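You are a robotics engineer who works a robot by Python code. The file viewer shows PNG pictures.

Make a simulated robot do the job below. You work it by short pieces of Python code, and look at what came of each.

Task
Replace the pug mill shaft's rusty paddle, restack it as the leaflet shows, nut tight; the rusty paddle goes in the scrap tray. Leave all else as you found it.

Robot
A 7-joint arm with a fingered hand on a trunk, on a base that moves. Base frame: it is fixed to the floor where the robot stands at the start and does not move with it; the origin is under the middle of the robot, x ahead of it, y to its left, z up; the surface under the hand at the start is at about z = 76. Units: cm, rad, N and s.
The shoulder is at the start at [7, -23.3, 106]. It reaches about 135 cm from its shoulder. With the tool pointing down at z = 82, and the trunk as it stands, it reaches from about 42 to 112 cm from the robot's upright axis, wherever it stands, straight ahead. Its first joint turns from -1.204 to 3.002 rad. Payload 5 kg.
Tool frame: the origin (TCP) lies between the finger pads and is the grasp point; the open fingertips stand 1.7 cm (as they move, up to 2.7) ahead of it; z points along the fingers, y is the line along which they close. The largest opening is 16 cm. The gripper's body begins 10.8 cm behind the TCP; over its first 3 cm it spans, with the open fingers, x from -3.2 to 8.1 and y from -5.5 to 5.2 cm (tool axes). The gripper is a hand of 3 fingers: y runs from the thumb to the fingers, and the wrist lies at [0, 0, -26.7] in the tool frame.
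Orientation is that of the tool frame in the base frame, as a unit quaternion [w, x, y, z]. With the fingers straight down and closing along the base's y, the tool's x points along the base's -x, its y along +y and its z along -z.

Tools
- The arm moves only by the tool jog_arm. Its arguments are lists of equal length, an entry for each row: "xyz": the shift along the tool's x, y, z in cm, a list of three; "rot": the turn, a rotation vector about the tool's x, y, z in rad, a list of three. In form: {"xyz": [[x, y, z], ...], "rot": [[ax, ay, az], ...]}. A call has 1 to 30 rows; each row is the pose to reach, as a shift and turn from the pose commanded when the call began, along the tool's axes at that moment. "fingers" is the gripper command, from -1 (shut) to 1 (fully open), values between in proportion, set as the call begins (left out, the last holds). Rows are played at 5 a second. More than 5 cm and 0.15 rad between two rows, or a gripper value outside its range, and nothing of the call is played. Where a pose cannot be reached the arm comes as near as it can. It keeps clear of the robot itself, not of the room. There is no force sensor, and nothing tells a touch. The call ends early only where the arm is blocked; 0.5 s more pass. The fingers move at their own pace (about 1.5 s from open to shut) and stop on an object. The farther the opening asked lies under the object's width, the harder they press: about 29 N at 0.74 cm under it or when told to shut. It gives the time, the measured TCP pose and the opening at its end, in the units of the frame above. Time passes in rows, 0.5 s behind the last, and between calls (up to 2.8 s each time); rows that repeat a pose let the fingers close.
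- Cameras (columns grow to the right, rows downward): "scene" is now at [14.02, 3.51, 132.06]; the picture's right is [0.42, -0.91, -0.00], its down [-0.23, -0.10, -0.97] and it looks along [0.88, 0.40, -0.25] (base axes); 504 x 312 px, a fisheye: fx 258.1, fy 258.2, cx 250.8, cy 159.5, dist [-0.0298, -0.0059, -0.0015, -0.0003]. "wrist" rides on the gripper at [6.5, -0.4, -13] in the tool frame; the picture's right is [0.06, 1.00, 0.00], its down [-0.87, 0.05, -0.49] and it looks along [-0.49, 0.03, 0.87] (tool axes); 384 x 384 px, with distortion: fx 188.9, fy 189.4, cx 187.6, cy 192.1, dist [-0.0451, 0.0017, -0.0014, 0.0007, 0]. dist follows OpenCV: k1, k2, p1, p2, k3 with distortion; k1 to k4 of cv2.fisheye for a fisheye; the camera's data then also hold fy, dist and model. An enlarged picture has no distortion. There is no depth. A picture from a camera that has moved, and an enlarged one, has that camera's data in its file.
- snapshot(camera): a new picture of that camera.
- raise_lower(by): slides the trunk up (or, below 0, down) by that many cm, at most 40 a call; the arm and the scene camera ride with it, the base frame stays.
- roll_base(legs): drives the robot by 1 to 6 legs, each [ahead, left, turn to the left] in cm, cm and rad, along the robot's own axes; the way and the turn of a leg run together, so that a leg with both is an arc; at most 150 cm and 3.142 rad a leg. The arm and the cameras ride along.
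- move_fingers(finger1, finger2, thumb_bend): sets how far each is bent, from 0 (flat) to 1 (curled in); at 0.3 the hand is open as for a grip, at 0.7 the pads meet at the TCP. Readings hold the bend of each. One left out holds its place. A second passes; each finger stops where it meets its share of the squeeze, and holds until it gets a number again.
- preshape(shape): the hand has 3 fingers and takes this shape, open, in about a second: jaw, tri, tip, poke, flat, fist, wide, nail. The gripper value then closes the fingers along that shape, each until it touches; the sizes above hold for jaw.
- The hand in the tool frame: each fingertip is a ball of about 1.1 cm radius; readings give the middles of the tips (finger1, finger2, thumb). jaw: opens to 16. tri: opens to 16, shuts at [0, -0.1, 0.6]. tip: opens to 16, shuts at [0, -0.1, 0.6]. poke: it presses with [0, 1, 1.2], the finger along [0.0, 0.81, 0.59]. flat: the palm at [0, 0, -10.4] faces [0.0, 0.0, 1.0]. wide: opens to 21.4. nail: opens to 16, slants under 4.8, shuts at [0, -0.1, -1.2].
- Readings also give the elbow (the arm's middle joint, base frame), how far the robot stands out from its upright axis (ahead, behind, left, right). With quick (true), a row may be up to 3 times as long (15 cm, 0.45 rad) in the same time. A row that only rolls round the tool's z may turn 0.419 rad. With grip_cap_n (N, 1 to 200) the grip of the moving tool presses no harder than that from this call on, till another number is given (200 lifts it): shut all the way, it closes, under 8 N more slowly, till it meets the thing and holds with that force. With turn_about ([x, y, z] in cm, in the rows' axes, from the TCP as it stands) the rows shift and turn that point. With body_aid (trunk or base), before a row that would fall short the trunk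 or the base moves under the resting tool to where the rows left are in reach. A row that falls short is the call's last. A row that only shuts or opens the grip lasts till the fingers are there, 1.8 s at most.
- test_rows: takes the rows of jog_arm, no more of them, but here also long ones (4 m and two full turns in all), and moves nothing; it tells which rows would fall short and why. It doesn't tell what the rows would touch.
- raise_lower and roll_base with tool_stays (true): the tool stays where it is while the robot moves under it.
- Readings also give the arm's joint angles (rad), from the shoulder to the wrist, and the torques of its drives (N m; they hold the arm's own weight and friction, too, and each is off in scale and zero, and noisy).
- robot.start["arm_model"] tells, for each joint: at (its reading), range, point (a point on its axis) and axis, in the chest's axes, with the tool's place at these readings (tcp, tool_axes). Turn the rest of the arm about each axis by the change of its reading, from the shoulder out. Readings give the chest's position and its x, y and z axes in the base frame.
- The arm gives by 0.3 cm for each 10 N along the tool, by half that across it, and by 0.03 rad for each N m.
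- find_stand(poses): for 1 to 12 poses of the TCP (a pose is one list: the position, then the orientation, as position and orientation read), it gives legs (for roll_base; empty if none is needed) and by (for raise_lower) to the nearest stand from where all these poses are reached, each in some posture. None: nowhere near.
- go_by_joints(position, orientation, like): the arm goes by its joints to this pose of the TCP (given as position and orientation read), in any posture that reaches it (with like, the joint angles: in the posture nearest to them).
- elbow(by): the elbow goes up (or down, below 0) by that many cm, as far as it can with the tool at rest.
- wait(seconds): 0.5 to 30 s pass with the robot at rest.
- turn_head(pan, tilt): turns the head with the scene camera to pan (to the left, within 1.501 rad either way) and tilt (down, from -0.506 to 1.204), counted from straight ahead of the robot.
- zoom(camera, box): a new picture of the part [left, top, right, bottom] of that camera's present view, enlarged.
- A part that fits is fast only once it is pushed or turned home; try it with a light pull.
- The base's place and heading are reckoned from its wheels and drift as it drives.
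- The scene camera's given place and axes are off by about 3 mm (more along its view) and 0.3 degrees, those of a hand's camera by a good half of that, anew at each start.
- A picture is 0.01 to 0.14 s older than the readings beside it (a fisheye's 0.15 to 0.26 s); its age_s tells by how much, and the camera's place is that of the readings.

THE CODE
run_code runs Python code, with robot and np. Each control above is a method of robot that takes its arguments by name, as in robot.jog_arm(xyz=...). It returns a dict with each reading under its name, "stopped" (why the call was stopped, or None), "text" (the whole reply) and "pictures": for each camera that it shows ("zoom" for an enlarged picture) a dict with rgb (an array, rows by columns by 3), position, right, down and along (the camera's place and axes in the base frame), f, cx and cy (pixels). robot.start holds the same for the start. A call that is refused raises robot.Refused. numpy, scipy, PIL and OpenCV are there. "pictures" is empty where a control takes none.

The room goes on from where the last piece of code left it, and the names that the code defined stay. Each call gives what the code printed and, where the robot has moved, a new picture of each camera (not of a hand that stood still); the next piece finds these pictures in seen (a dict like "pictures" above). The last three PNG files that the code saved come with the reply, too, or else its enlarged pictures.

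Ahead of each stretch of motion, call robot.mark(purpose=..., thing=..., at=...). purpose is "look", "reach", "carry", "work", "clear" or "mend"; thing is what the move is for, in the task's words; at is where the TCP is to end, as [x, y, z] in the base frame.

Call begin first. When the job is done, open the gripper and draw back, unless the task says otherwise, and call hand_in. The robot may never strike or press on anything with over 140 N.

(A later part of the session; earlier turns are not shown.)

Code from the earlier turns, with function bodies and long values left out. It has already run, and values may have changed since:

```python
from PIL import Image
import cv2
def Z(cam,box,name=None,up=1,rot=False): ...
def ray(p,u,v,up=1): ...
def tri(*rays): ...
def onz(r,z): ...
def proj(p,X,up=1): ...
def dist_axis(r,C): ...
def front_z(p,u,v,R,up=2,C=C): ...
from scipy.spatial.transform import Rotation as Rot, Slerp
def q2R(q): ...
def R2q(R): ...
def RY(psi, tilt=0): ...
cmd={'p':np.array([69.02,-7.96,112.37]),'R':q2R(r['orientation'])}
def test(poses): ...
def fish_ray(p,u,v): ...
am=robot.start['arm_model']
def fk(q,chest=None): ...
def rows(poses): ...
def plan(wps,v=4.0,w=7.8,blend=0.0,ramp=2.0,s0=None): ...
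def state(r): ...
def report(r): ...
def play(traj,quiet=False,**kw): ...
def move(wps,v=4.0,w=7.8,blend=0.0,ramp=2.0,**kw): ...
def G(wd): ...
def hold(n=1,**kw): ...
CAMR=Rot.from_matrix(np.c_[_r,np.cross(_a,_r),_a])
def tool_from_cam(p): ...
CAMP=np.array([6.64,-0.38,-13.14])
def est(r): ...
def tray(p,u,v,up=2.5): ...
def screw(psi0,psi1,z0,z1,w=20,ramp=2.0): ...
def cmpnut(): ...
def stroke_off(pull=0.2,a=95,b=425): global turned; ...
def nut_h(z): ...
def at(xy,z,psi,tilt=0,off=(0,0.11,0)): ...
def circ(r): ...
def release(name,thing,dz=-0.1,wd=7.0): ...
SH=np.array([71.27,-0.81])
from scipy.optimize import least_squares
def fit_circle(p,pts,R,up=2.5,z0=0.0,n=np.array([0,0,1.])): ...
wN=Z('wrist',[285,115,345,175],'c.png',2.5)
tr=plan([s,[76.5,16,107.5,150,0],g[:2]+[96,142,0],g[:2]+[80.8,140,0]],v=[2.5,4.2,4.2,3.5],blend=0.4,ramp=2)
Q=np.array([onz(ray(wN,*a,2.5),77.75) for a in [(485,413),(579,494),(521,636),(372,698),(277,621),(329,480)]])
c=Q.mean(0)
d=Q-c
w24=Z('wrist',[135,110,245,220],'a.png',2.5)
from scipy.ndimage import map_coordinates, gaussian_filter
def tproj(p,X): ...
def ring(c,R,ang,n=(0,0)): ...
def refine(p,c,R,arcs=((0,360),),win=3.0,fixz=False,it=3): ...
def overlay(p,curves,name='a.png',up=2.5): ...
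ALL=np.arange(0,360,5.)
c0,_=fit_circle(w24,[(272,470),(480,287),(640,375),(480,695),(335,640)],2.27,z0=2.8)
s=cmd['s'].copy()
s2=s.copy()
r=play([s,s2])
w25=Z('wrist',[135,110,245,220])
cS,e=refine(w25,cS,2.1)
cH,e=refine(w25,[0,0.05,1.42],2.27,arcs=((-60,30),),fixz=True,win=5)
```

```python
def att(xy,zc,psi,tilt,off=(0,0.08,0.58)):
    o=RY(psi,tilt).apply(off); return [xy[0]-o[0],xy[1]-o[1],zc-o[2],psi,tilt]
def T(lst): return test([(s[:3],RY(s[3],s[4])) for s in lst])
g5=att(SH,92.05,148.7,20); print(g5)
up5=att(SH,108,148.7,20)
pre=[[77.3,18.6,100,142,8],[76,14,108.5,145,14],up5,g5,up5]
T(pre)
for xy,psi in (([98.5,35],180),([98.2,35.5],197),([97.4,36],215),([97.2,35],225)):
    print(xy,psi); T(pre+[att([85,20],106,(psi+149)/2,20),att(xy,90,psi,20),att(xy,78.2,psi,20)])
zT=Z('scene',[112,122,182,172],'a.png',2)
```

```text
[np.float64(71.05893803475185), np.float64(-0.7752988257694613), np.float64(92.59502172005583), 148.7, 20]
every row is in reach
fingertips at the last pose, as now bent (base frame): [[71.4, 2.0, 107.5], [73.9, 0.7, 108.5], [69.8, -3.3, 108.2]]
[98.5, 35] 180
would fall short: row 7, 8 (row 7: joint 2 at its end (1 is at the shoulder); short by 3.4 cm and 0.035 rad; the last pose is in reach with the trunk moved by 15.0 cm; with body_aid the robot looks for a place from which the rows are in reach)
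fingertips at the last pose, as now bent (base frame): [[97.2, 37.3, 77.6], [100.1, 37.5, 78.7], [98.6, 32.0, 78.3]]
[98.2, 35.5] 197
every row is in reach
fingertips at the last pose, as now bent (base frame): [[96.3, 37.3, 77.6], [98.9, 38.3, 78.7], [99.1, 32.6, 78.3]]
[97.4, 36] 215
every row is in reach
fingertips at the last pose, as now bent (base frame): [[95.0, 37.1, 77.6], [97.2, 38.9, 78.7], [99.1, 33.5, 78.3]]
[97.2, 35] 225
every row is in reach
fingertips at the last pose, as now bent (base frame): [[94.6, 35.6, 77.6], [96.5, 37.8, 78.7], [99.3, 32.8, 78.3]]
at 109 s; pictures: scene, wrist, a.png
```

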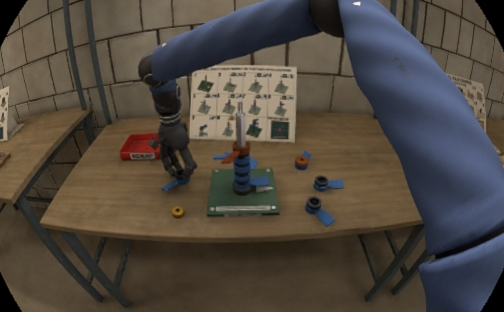

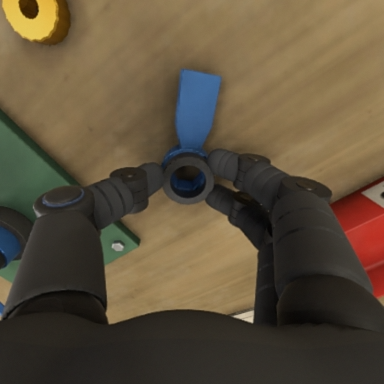

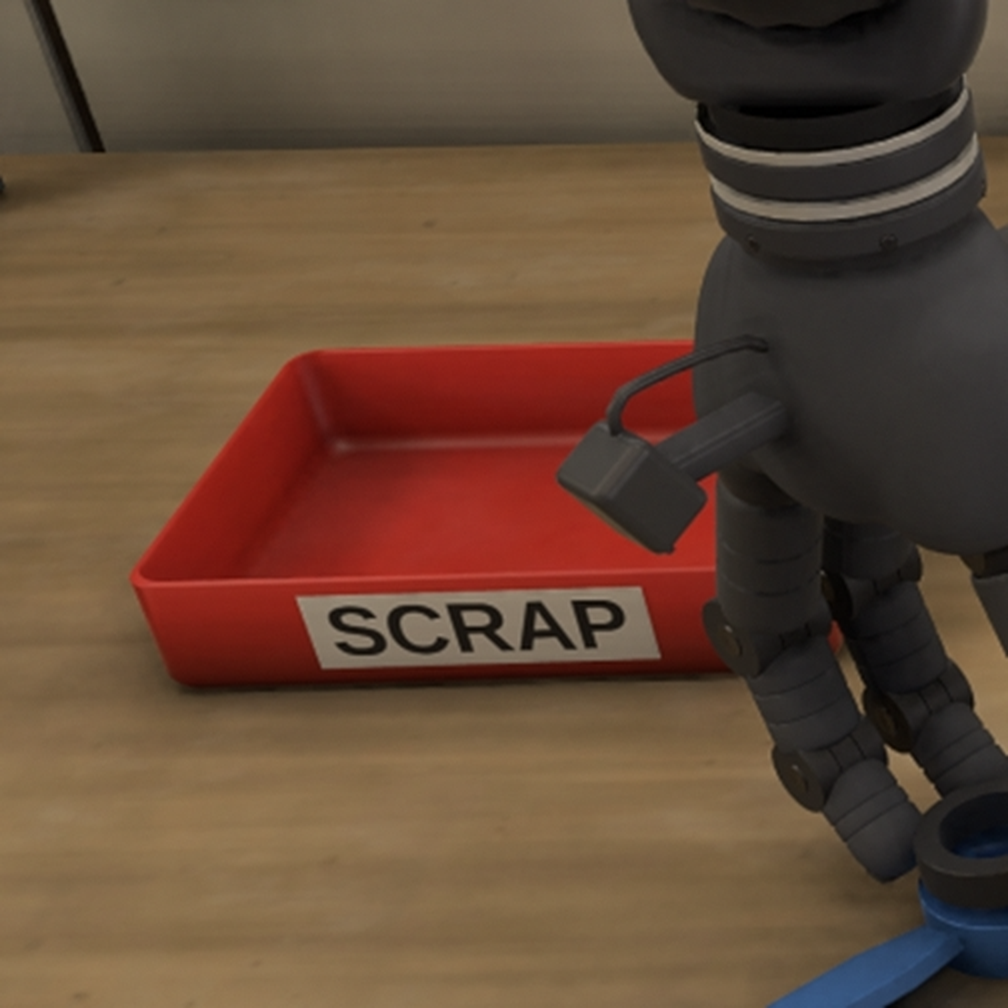

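```python
s=cmd['s'].copy(); s[2]-=0.15; play([s],quiet=True)
r=release('S5','spacer',dz=0.0)
wS=Z('wrist',[135,110,245,220],'c.png',2)
robot.mark(purpose='reach',thing='rusty paddle',at=[float(x) for x in g5[:3]])
up5=att(SH,108.3,148.7,20); mid5=att(SH,96,148.7,20)
tr=plan([[77.3,18.7,92,141,3],[76,15,108.8,145,14],up5,att(SH,100,148.7,20),mid5],v=[4.5,4.5,4,3.2,2.5],blend=0.4)
r=play(tr); print(r['elbow'])
w26=Z('wrist',[110,90,270,250],'a.png',2.5)
z26=Z('scene',[195,80,275,160],'b.png',2)
```

```text
t 115.1 stopped None | cmd [ 71.059  -0.775  96.545 148.7    20.   ] meas [70.91 -0.87 96.52] err [-0.149 -0.095 -0.025] rot err [ 0.001 -0.    -0.007]
  grip 6.9 bend [0.53, 0.53, 0.53] tips [[1.47, 4.57, 0.66], [-1.52, 4.52, 0.55], [-0.02, -4.71, 0.51]]
  q [2.429, 0.199, -2.105, 1.963, -1.185, 0.374, 2.176] tau [42.68, 6.27, 13.49, -17.54, -0.69, -0.03, 0.31] chest [0.43, -0.22, 105.98]
[44.92, -31.12, 146.82]
at 115 s; pictures: scene, wrist, c.png, a.png, b.png
```

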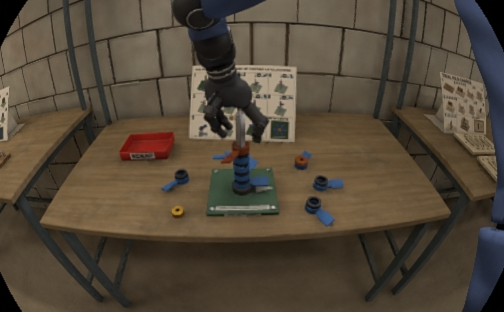

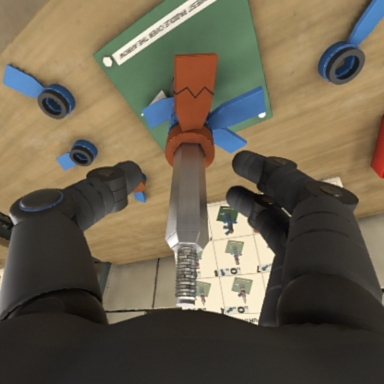

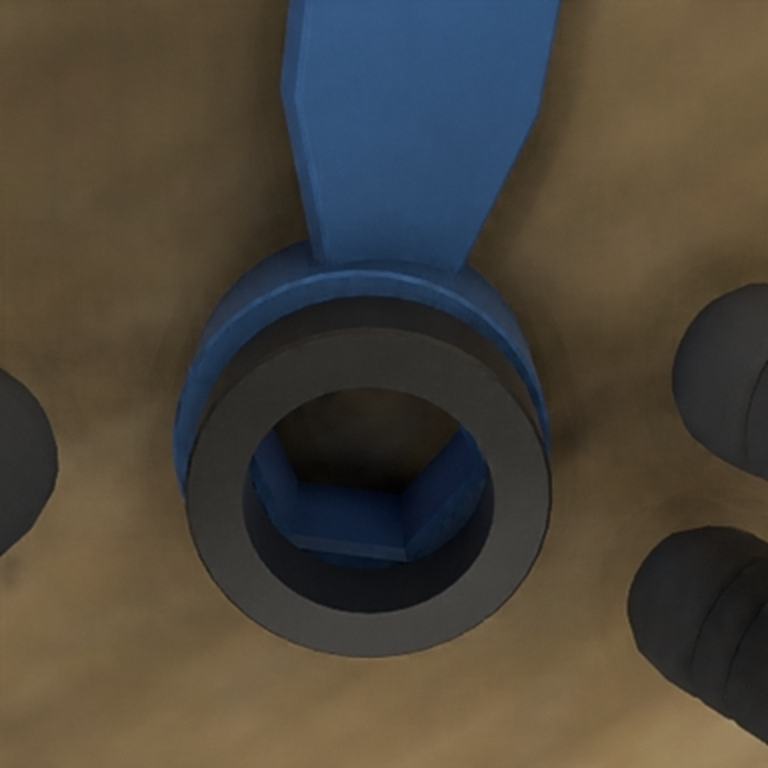

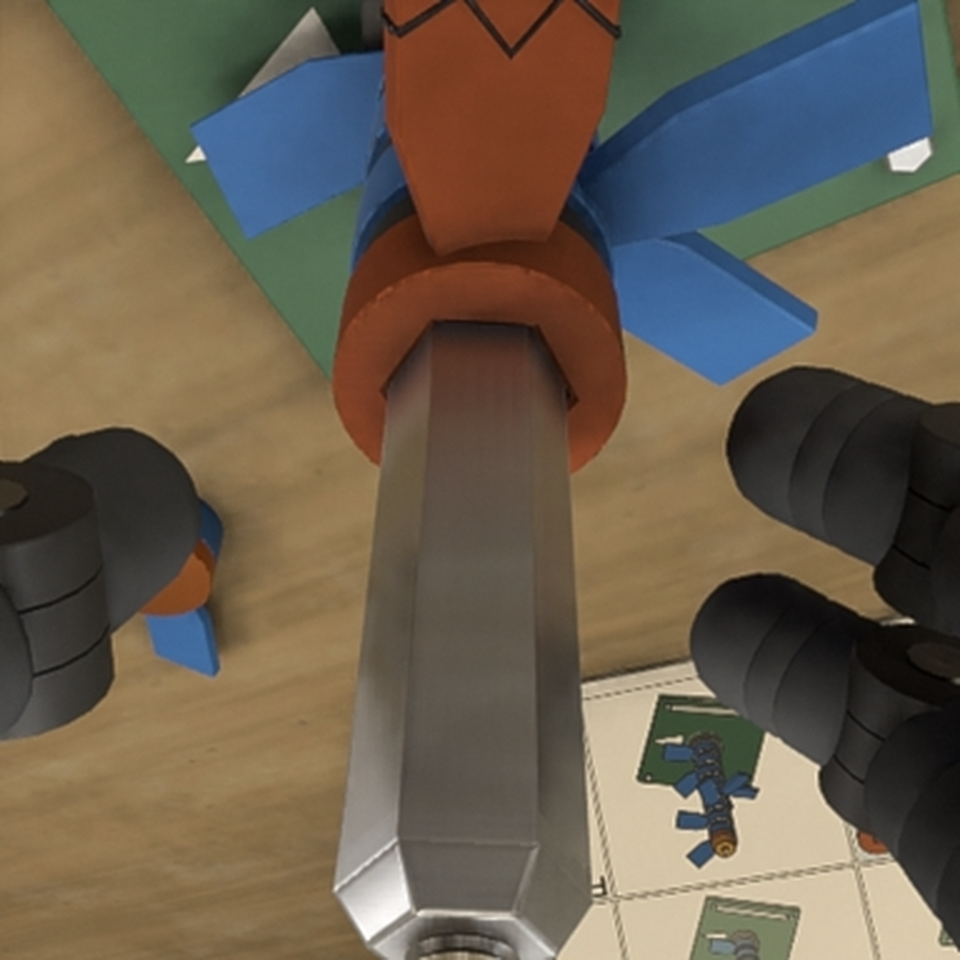

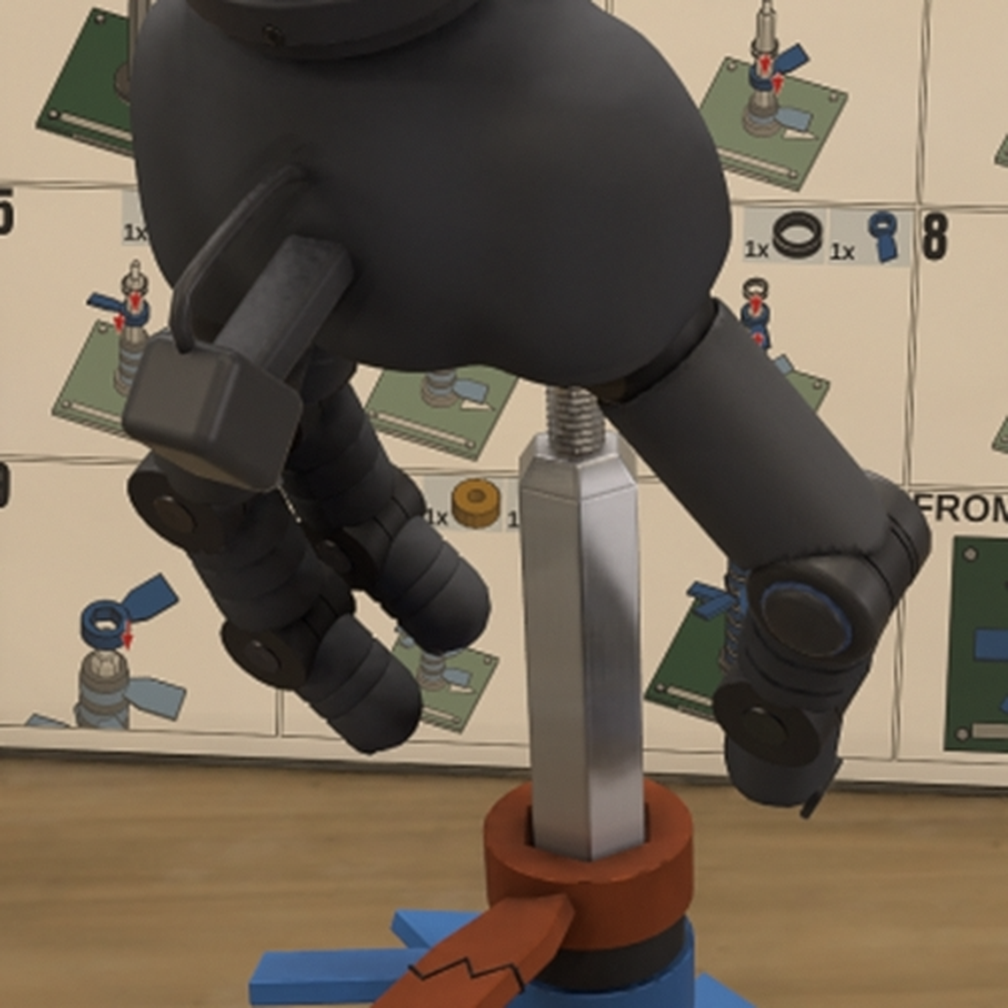

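```python
Rt=RY(148.7,20); nz=Rt.inv().apply([0,0,-1.])
c,e=fit_circle(w26,[(333,380),(480,261),(626,385),(378,463),(575,470),(385,287),(580,297)],2.28,z0=4,n=nz); print(c,e, Rt.apply(c)+cmd['p'])
r=move([g5],v=1.8,ramp=1.0)
r=play([cmd['s']],fingers=-1,grip_cap_n=15); print(circ(r))
w27=Z('wrist',[110,90,270,250],'a.png',2.5)
z27=Z('scene',[195,90,275,170],'b.png',2)
```

```text
[1.118 0.153 3.706] 0.02985669498297039 [71.323 -0.757 92.68 ]
t 116.2 stopped None | cmd [ 71.059  -0.775  92.595 148.7    20.   ] meas [71.11 -0.7  92.51] err [ 0.051  0.075 -0.085] rot err [ 0.     0.004 -0.007]
  grip 6.9 bend [0.53, 0.53, 0.53] tips [[1.47, 4.57, 0.66], [-1.52, 4.52, 0.55], [-0.02, -4.71, 0.51]]
  q [2.375, 0.192, -2.114, 1.983, -1.173, 0.312, 2.206] tau [45.35, 8.15, 13.51, -16.75, -0.79, -0.21, 0.57] chest [0.47, -0.21, 105.98]
t 118.1 stopped None | cmd [ 71.059  -0.775  92.595 148.7    20.   ] meas [71.09 -0.71 92.53] err [ 0.031  0.065 -0.065] rot err [ 0.     0.004 -0.007]
  grip 3.8 bend [0.61, 0.61, 0.6] tips [[1.45, 2.87, 0.67], [-1.55, 2.86, 0.66], [0.0, -3.11, 0.48]]
  q [2.375, 0.194, -2.114, 1.983, -1.173, 0.312, 2.206] tau [42.98, 6.95, 13.81, -16.28, -0.7, -0.24, 0.44] chest [0.45, -0.22, 105.98]
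(array([-0.041,  0.066]), np.float64(3.1759158917740145))
at 118 s; pictures: scene, wrist, a.png, b.png
```

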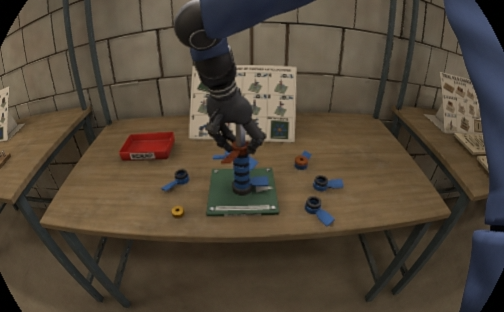

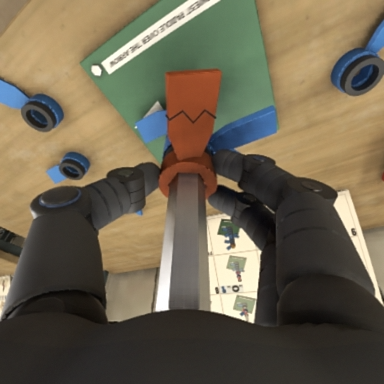

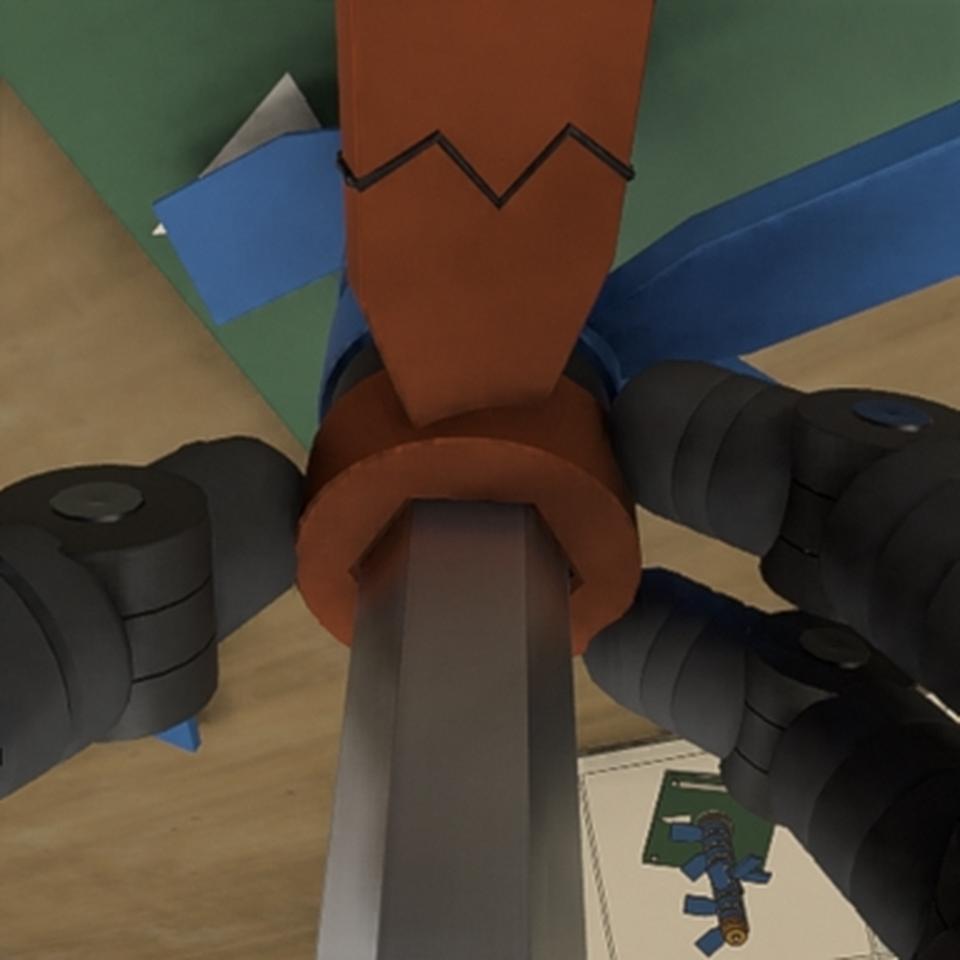

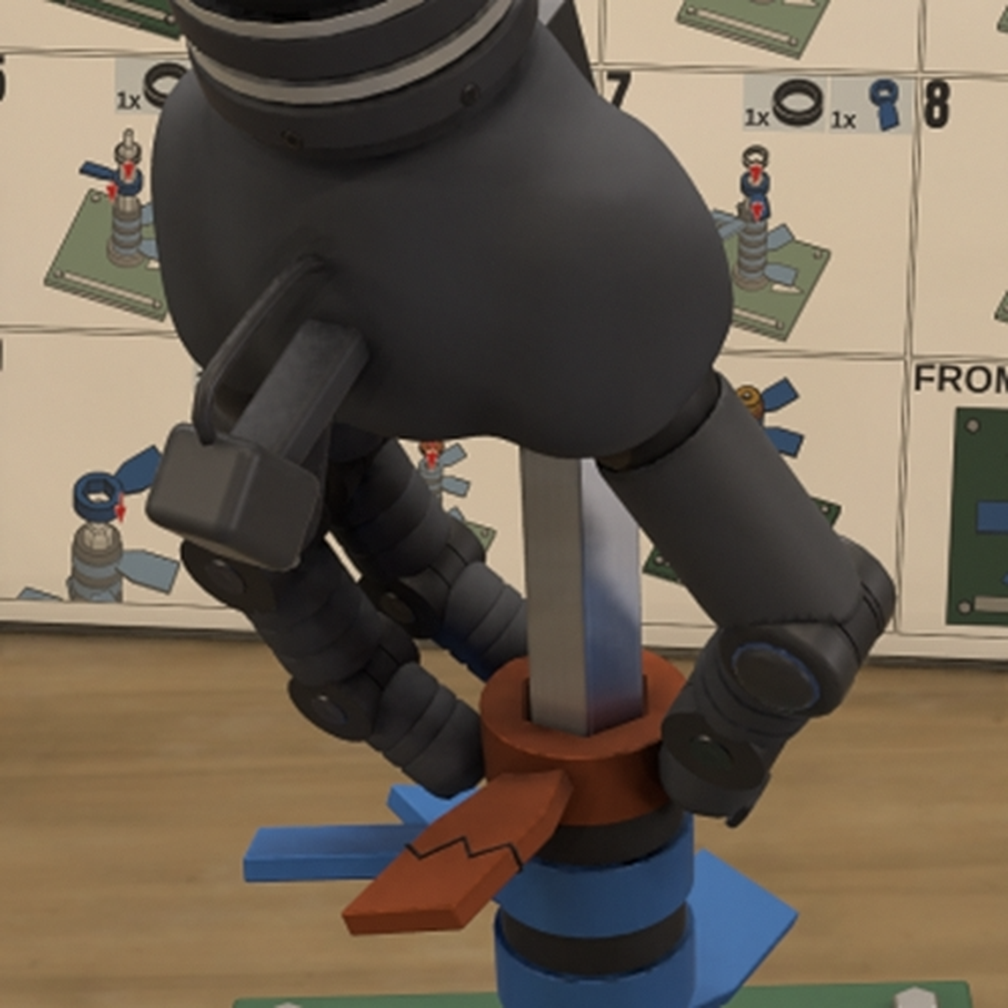

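```python
CH=np.array([0.45,-0.22,105.98]); CR=Rot.from_matrix(np.array(robot.start['chest axes']).T)
lo=np.array(am['range'])[:,0]; hi=np.array(am['range'])[:,1]
def fkw(q):
    p,R,pts=fk(q); return CR.apply(p)+CH, CR*R, CR.apply(pts)+CH
def ik(s,q0,wq=0.3):
    Rg=RY(s[3],s[4])
    def f(q):
        p,R,_=fkw(q); return np.r_[p-s[:3],30*(R*Rg.inv()).as_rotvec(),wq*(q-q0)]
    sol=least_squares(f,np.clip(q0,lo+1e-3,hi-1e-3),bounds=(lo,hi)); return sol.x,np.linalg.norm(sol.fun[:6])
def clear(q):
    p,R,pts=fkw(q); segs=[(pts[1],pts[3]),(pts[3],pts[4]),(pts[4],pts[5])]
    sh=np.array([[71.3,-0.8,z] for z in np.arange(85,104.7,0.5)])
    return min(np.linalg.norm((a+(b-a)*t)-sh,axis=1).min() for a,b in segs for t in np.linspace(0,1,40)),pts[3]
TR=[97.7,36]; PS=210
wp=[att(SH,108.3,148.7,20),att([88,23],106,190,20),att(TR,95,PS,20),att(TR,81.5,PS,20)]
tr=plan(wp,v=[2.4,4.5,4.5,4],blend=0.4); print(len(tr))
q=np.array(r['joint angles'])
for s in list(tr[::2])+[np.array(att(TR,78.2,PS,20))]:
    q,e=ik(s,q); c,el=clear(q); print(s[:4].round(1),q.round(2),round(e,2),round(c,1),el.round(0))
rng=np.random.default_rng(0)
for i in range(8):
    q2,e=ik(np.array(att(TR,78.2,PS,20)),q+rng.normal(0,0.6,7),0.05); c,el=clear(q2); print(q2.round(2),round(e,2),round(c,1),el.round(0))
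T(list(tr))
```

```text
23
[ 71.1  -0.8  93.2 148.7] [ 2.38  0.2  -2.12  1.98 -1.17  0.31  2.19] 0.0 16.6 [ 47. -31. 145.]
[ 71.1  -0.8  97.4 148.7] [ 2.43  0.21 -2.1   1.95 -1.2   0.38  2.15] 0.0 20.2 [ 45. -32. 147.]
[ 71.1  -0.8 102.2 148.7] [ 2.48  0.21 -2.08  1.91 -1.22  0.45  2.1 ] 0.0 24.6 [ 43. -32. 149.]
[ 71.1  -0.8 107.  148.7] [ 2.53  0.21 -2.08  1.87 -1.26  0.52  2.04] 0.0 29.1 [ 40. -32. 151.]
[ 74.2   3.7 108.4 156.5] [ 2.52  0.15 -2.08  1.76 -1.22  0.53  1.89] 0.0 30.6 [ 41. -28. 150.]
[ 79.4  11.  107.7 169.2] [ 2.47  0.05 -2.1   1.6  -1.13  0.53  1.68] 0.0 31.3 [ 44. -23. 149.]
[ 84.6  18.3 107.  182. ] [ 2.41 -0.05 -2.14  1.42 -1.03  0.58  1.46] 0.0 33.6 [ 46. -17. 146.]
[ 89.5  25.1 104.7 193.4] [ 2.34 -0.17 -2.2   1.22 -0.93  0.64  1.26] 0.0 35.9 [ 48. -11. 143.]
[ 94.   31.   99.6 202.6] [ 2.23 -0.28 -2.27  1.03 -0.84  0.69  1.12] 0.0 31.9 [ 51.  -5. 137.]
[ 97.5  35.7  94.  209.8] [ 2.11 -0.38 -2.37  0.83 -0.75  0.76  1.02] 0.0 27.5 [ 52.   0. 130.]
[ 97.6  35.8  86.  210. ] [ 2.04 -0.37 -2.37  0.88 -0.72  0.65  1.03] 0.0 22.9 [ 54.  -0. 127.]
[ 97.6  35.8  82.  210. ] [ 1.99 -0.37 -2.38  0.89 -0.7   0.61  1.04] 0.0 20.6 [ 55.  -0. 125.]
[ 97.6  35.8  78.7 210. ] [ 1.96 -0.38 -2.39  0.89 -0.69  0.57  1.05] 0.0 18.8 [ 56.  -0. 123.]
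[ 1.98 -0.39 -2.45  0.91 -0.61  0.6   1.11] 0.0 19.4 [ 55.   0. 124.]
[ 1.98 -0.39 -2.44  0.9  -0.62  0.6   1.1 ] 0.0 19.3 [ 55.   0. 124.]
[ 2.   -0.4  -2.49  0.92 -0.55  0.62  1.17] 0.0 19.8 [ 55.   1. 124.]
[ 1.92 -0.36 -2.29  0.86 -0.8   0.52  0.94] 0.0 17.7 [ 56.  -1. 121.]
[ 2.   -0.4  -2.49  0.92 -0.55  0.62  1.17] 0.0 19.8 [ 55.   1. 124.]
[ 2.   -0.4  -2.49  0.92 -0.55  0.62  1.17] 0.0 19.8 [ 55.   1. 124.]
[ 1.58 -0.4  -2.57  0.03  1.47  1.94  2.9 ] 17.37 6.2 [ 58.   1. 103.]
[ 2.   -0.4  -2.49  0.92 -0.55  0.62  1.17] 0.0 19.8 [ 55.   1. 124.]
every row is in reach
fingertips at the last pose, as now bent (base frame): [[95.2, 37.7, 80.9], [97.7, 39.1, 82.0], [99.4, 33.1, 81.5]]
at 118 s; pictures: scene, wrist
```

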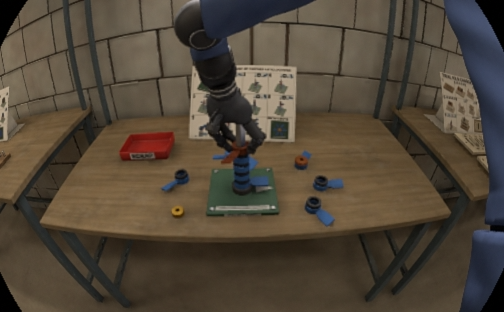

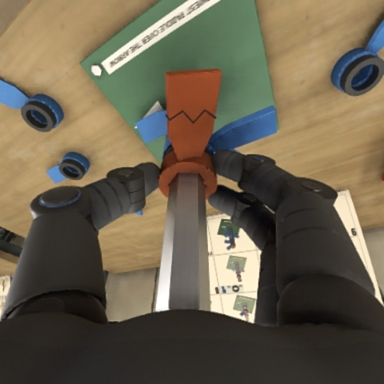

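```python
robot.mark(purpose='carry',thing='rusty paddle',at=[float(x) for x in att(TR,78.0,PS,20)[:3]])
r=move([att(SH,107.8,148.7,20)],v=2.3,ramp=1.5); print(circ(r))
w28=Z('wrist',[110,90,270,250],'a.png',2)
z28=Z('scene',[195,80,285,170],'b.png',2)
```

```text
t 120.4 stopped None | cmd [ 71.059  -0.775 108.345 148.7    20.   ] meas [ 71.08  -0.75 108.32] err [ 0.021  0.025 -0.025] rot err [ 0.     0.004 -0.007]
  grip 3.78 bend [0.61, 0.61, 0.6] tips [[1.47, 2.88, 0.65], [-1.55, 2.86, 0.66], [0.0, -3.11, 0.48]]
  q [2.553, 0.204, -2.073, 1.852, -1.265, 0.545, 2.033] tau [41.67, 7.09, 12.72, -20.0, -0.6, -0.23, 0.4] chest [0.44, -0.23, 105.99]
(array([-0.021,  0.071]), np.float64(3.180714803277112))
at 120 s; pictures: scene, wrist, a.png, b.png
```

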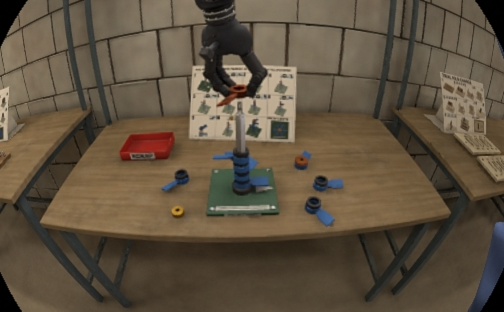

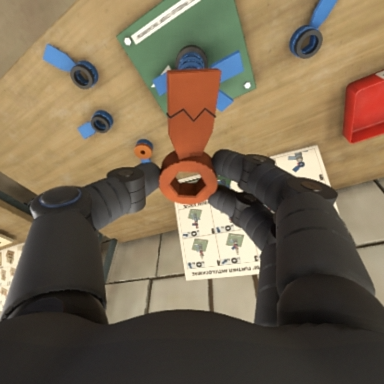

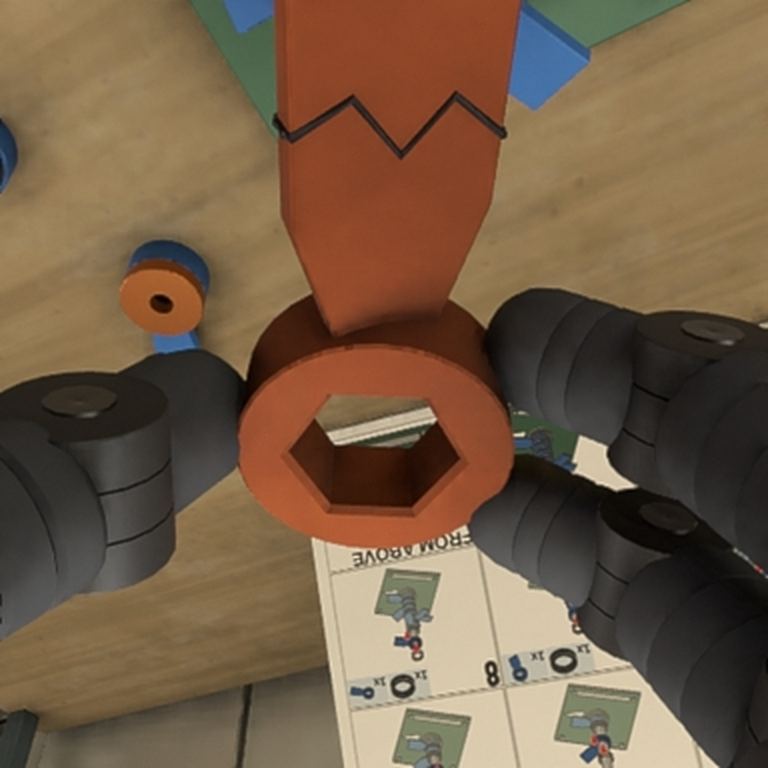

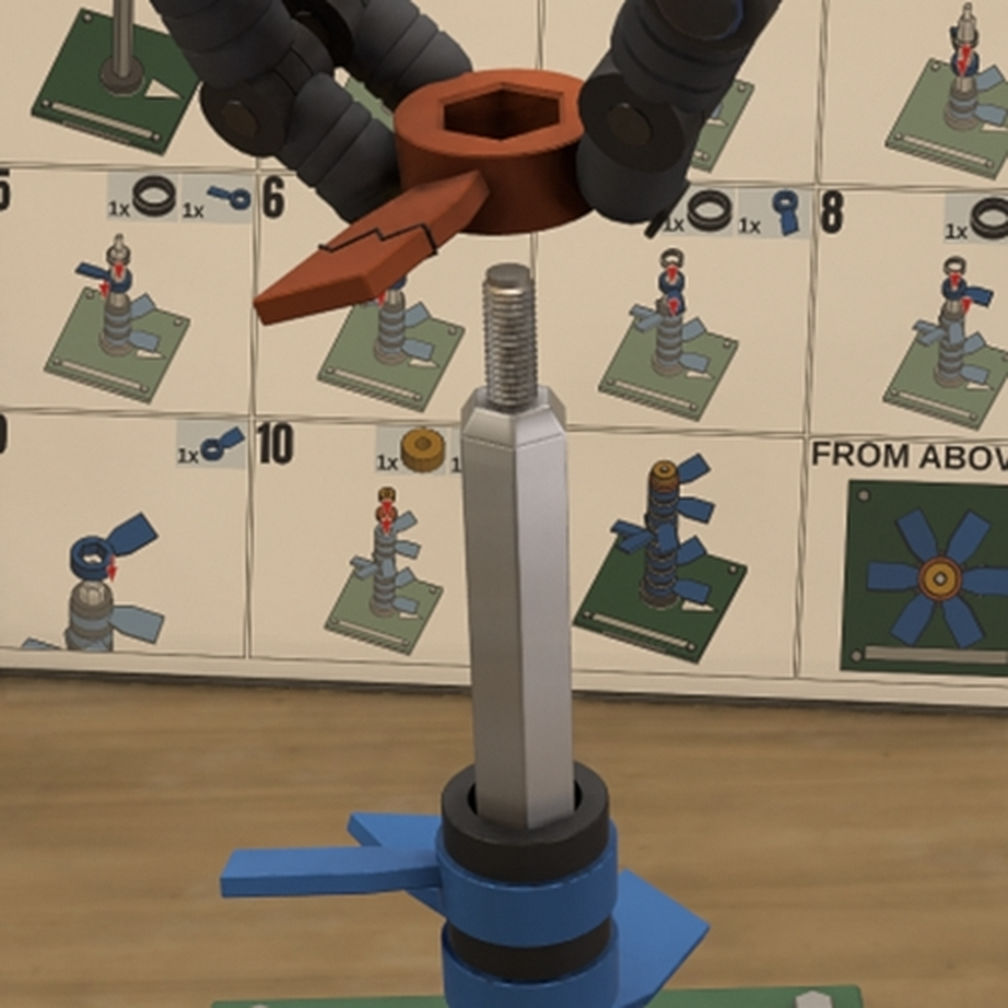

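```python
def blade_pts(k,ang):
    zc=80.0+3.0*(k-1); a=np.radians(ang); u=np.array([np.cos(a),np.sin(a),0]); v=np.array([-np.sin(a),np.cos(a),0]); c=np.array([71.29,-0.85,zc])
    return [c+7.58*u+1.37*v+[0,0,0.53],c+7.58*u-1.37*v-[0,0,0.53]]
print('P3',proj(z28,blade_pts(3,28.7),2),'P2',proj(z28,blade_pts(2,-31.3),2),'P4',proj(z28,blade_pts(4,88.7),2))
wp=[att([88,23],106,190,20),att(TR,95,PS,20),att(TR,82.5,PS,20)]
r=move(wp,v=[4.5,4.5,4],blend=0.5); print(r['elbow'])
w29=Z('wrist',[40,10,340,310],'a.png',2)
z29=Z('scene',[112,112,182,172],'b.png',2)
zL=Z('scene',[190,58,300,100],'c.png',2)
```

```text
P3 [[344.963 813.756]
 [434.636 816.393]] P2 [[620.124 869.664]
 [705.015 926.523]] P4 [[215.098 878.866]
 [228.883 850.884]]
t 124.4 stopped None | cmd [ 97.568  35.832  83.045 210.     20.   ] meas [97.75 35.8  82.91] err [ 0.182 -0.032 -0.135] rot err [ 0.001 -0.    -0.004]
  grip 3.76 bend [0.61, 0.61, 0.6] tips [[1.47, 2.88, 0.65], [-1.55, 2.86, 0.66], [-0.07, -2.99, 0.52]]
  q [1.937, -0.333, -2.169, 0.834, -0.935, 0.489, 0.845] tau [61.06, 14.28, 10.83, -19.39, 1.12, -0.07, 0.37] chest [0.49, -0.05, 105.97]
[56.27, -2.15, 122.48]
at 124 s; pictures: scene, wrist, a.png, b.png, c.png
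```

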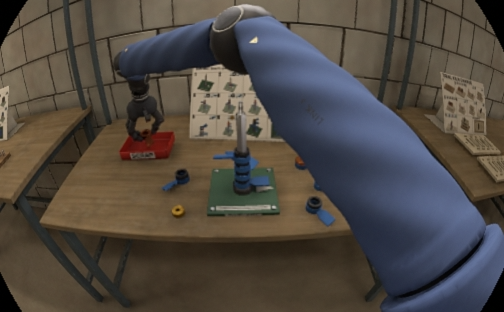

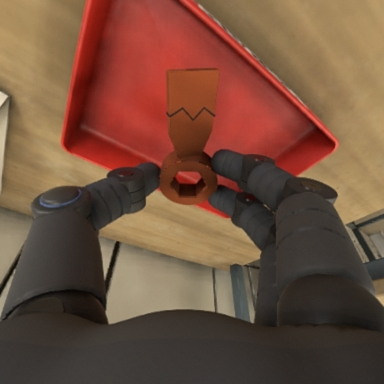

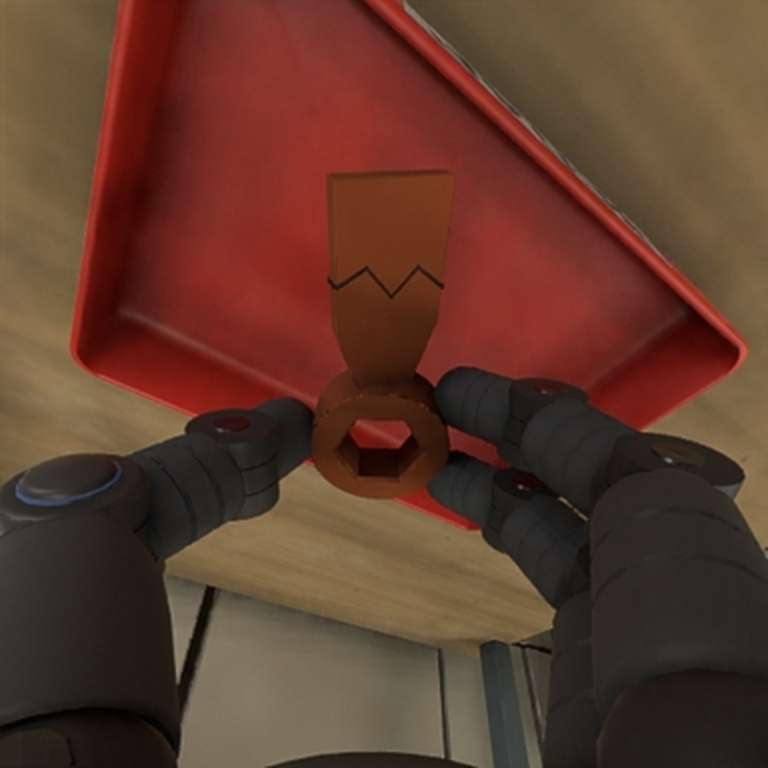

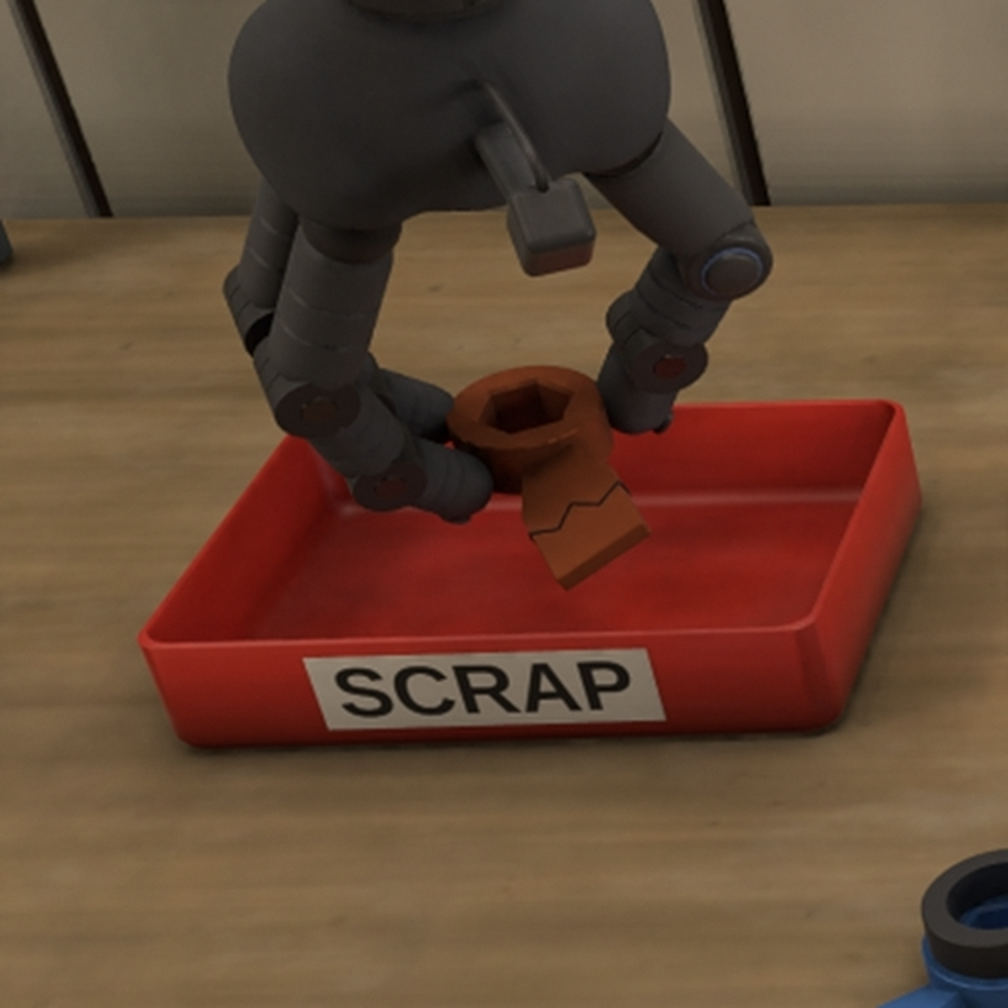

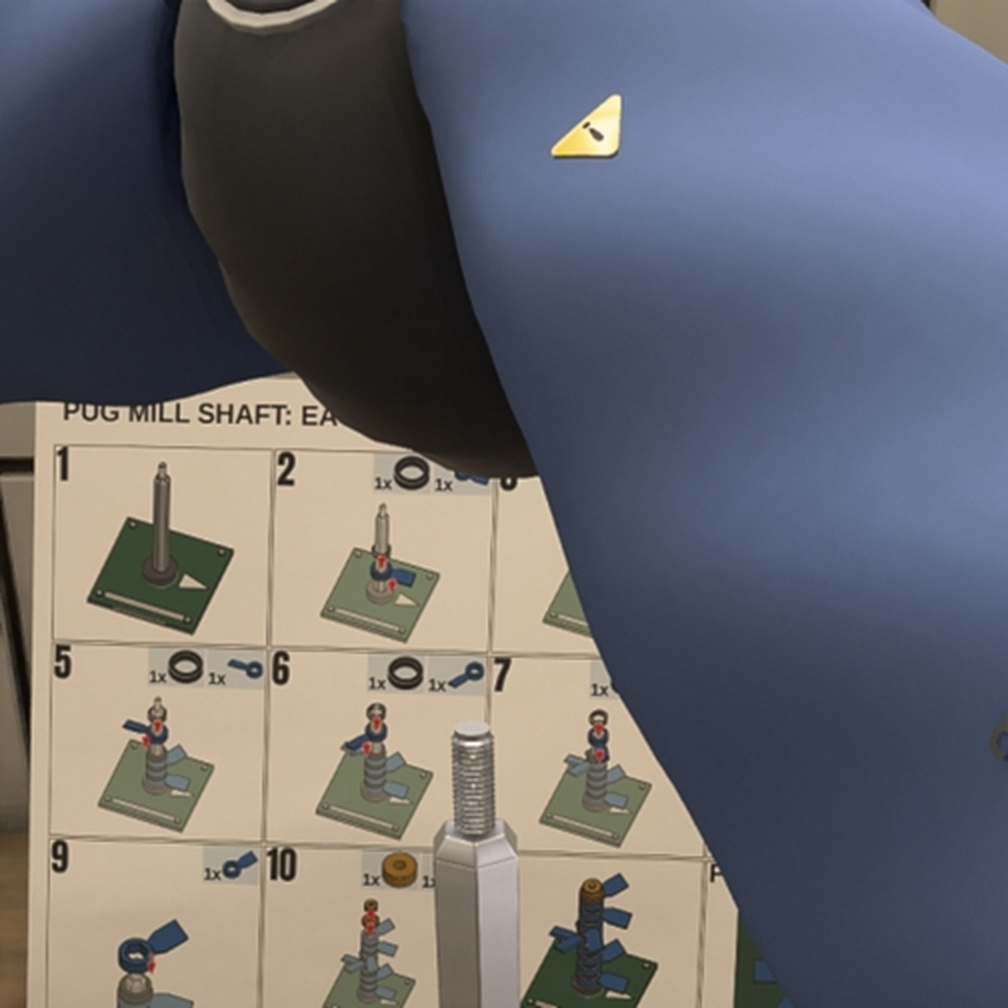

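```python
for n,a,b in [('tray NL',(143,637),(745,352)),('tray FR',(897,403),(73,356)),('blade lo',(557,576),(455,174)),('blade hi',(642,523),(331,177))]:
    print(n,tri(ray(z29,*a,2),ray(w29,*b,2)))
for a in [(400,10),(560,180),(700,310),(100,140),(150,398),(690,400)]: print(onz(ray(w29,*a,2),79.7))
for a in [(120,312),(690,312),(250,378)]: print(onz(ray(w29,*a,2),76.3))
p,R=state(r); print([p+R.apply(t) for t in r['fingertips']])
```

```text
tray NL (array([89.476, 45.175, 79.97 ]), [0.007905591381835825, 0.007905591381818419])
tray FR (array([102.703,  25.985,  79.84 ]), [0.007166694783135086, 0.007166694783141507])
blade lo (array([90.685, 33.335, 80.953]), [0.004494967450411238, 0.0044949674503963755])
blade hi (array([92.018, 30.928, 81.923]), [0.06593848195216619, 0.06593848195215957])
[89.252 30.761 79.7  ]
[89.506 36.019 79.7  ]
[89.494 42.64  79.7  ]
[95.208 25.813 79.7  ]
[103.345  28.709  79.7  ]
[91.72  46.038 79.7  ]
[102.914  26.284  76.3  ]
[89.989 45.581 76.3  ]
[103.144  32.01   76.3  ]
[array([95.314, 37.725, 81.798]), array([97.79 , 39.118, 82.823]), array([99.446, 33.326, 82.443])]
at 124 s; pictures: none, as the robot has not moved
```

```python
s=cmd['s'].copy(); s[0]+=0.2; s[2]-=4.25
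r=move([s],v=1.8,ramp=1.2)
r=release('P5','rusty paddle',dz=0,wd=6.2)
w30=Z('wrist',[40,10,340,310],'a.png',2)
z30=Z('scene',[112,112,182,172],'b.png',2)
```

```text
t 125.7 stopped None | cmd [ 97.768  35.832  78.795 210.     20.   ] meas [98.05 35.78 78.67] err [ 0.282 -0.052 -0.125] rot err [ 0.003  0.001 -0.006]
  grip 3.77 bend [0.61, 0.61, 0.6] tips [[1.47, 2.88, 0.65], [-1.55, 2.86, 0.66], [-0.07, -2.99, 0.52]]
  q [1.873, -0.328, -2.142, 0.817, -0.951, 0.422, 0.81] tau [61.57, 12.22, 10.8, -17.93, 0.75, 0.02, 0.51] chest [0.48, -0.05, 106.02]
at 127 s; pictures: scene, wrist, a.png, b.png
```

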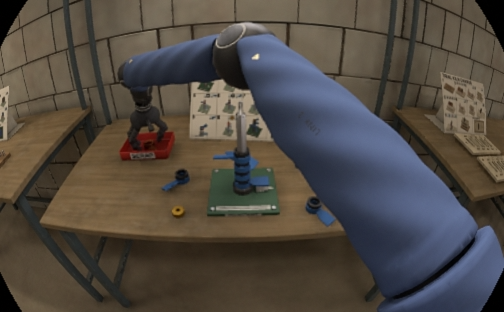

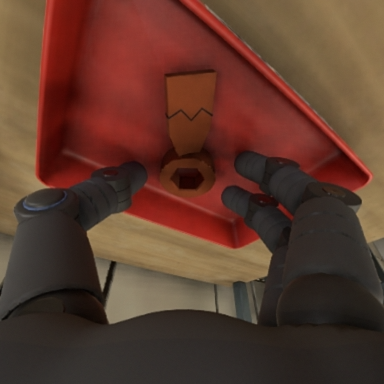

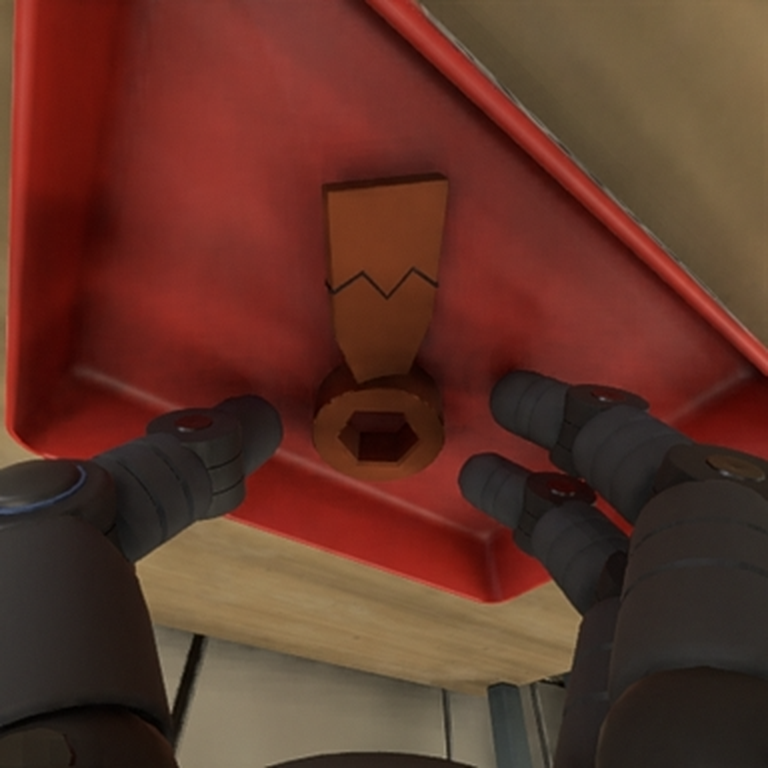

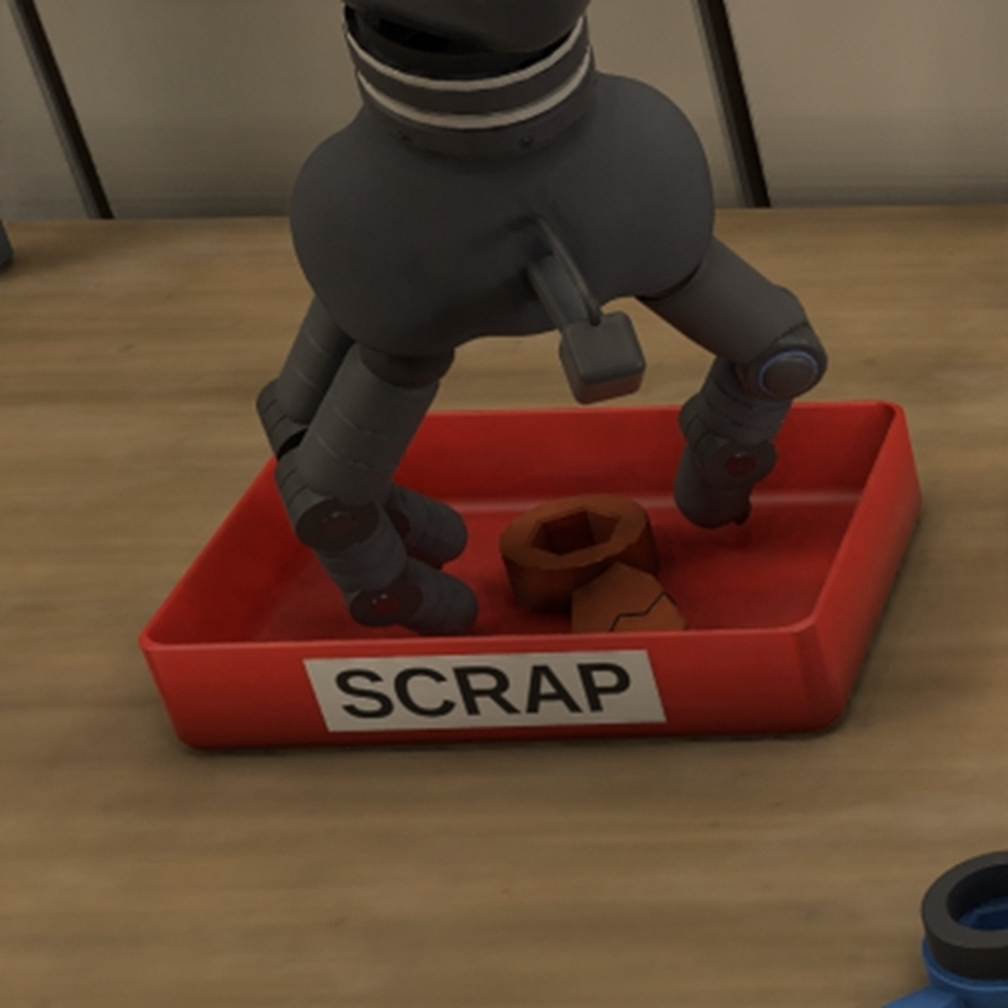

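```python
s=cmd['s'].copy(); s[2]=86
gN=[77.27,18.72,78.15,135.4,0]
robot.mark(purpose='reach',thing='new paddle and spacer',at=gN[:3])
tr=plan([s,[84,24,88,165,6],gN[:2]+[84,135.4,0],gN],v=[3.5,4.5,4.5,2.2],blend=0.45)
T(list(tr))
r=play(tr[:30],fingers=G(6.4)); print(len(tr))
w31=Z('wrist',[120,110,260,250])
cS,e=refine(w31,[0,0.05,-1.0],2.1,win=8); print('spacer',cS,e)
cH,e=refine(w31,cS+[0,0,1.2],2.27,arcs=((-70,70),),fixz=True,win=4); print('hub',cH,e)
overlay(w31,[ring(cS,2.1,ALL),ring(cH,2.27,ALL)])
z31=Z('scene',[155,150,205,200],'b.png',2)
```

```text
every row is in reach
fingertips at the last pose, as now bent (base frame): [[79.6, 23.1, 77.5], [81.4, 20.5, 77.5], [74.4, 15.6, 77.6]]
t 131.7 stopped None | cmd [ 77.27  18.72  78.15 135.4    0.  ] meas [77.37 18.58 78.18] err [ 0.1  -0.14  0.03] rot err [-0.004  0.002 -0.001]
  grip 6.35 bend [0.54, 0.54, 0.54] tips [[1.49, 4.32, 0.77], [-1.45, 4.2, 0.59], [0.01, -4.37, 0.47]]
  q [1.99, -0.021, -2.016, 1.471, -1.162, 0.456, 2.271] tau [54.31, 10.45, 15.84, -15.61, 0.05, 0.55, 0.5] chest [0.57, -0.21, 105.7]
17
spacer [ 0.01  -0.038 -0.814] 0.006522662508380073
hub [ 0.07  -0.18   0.386] 0.009889017166128777
at 132 s; pictures: scene, wrist, a.png, b.png
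```

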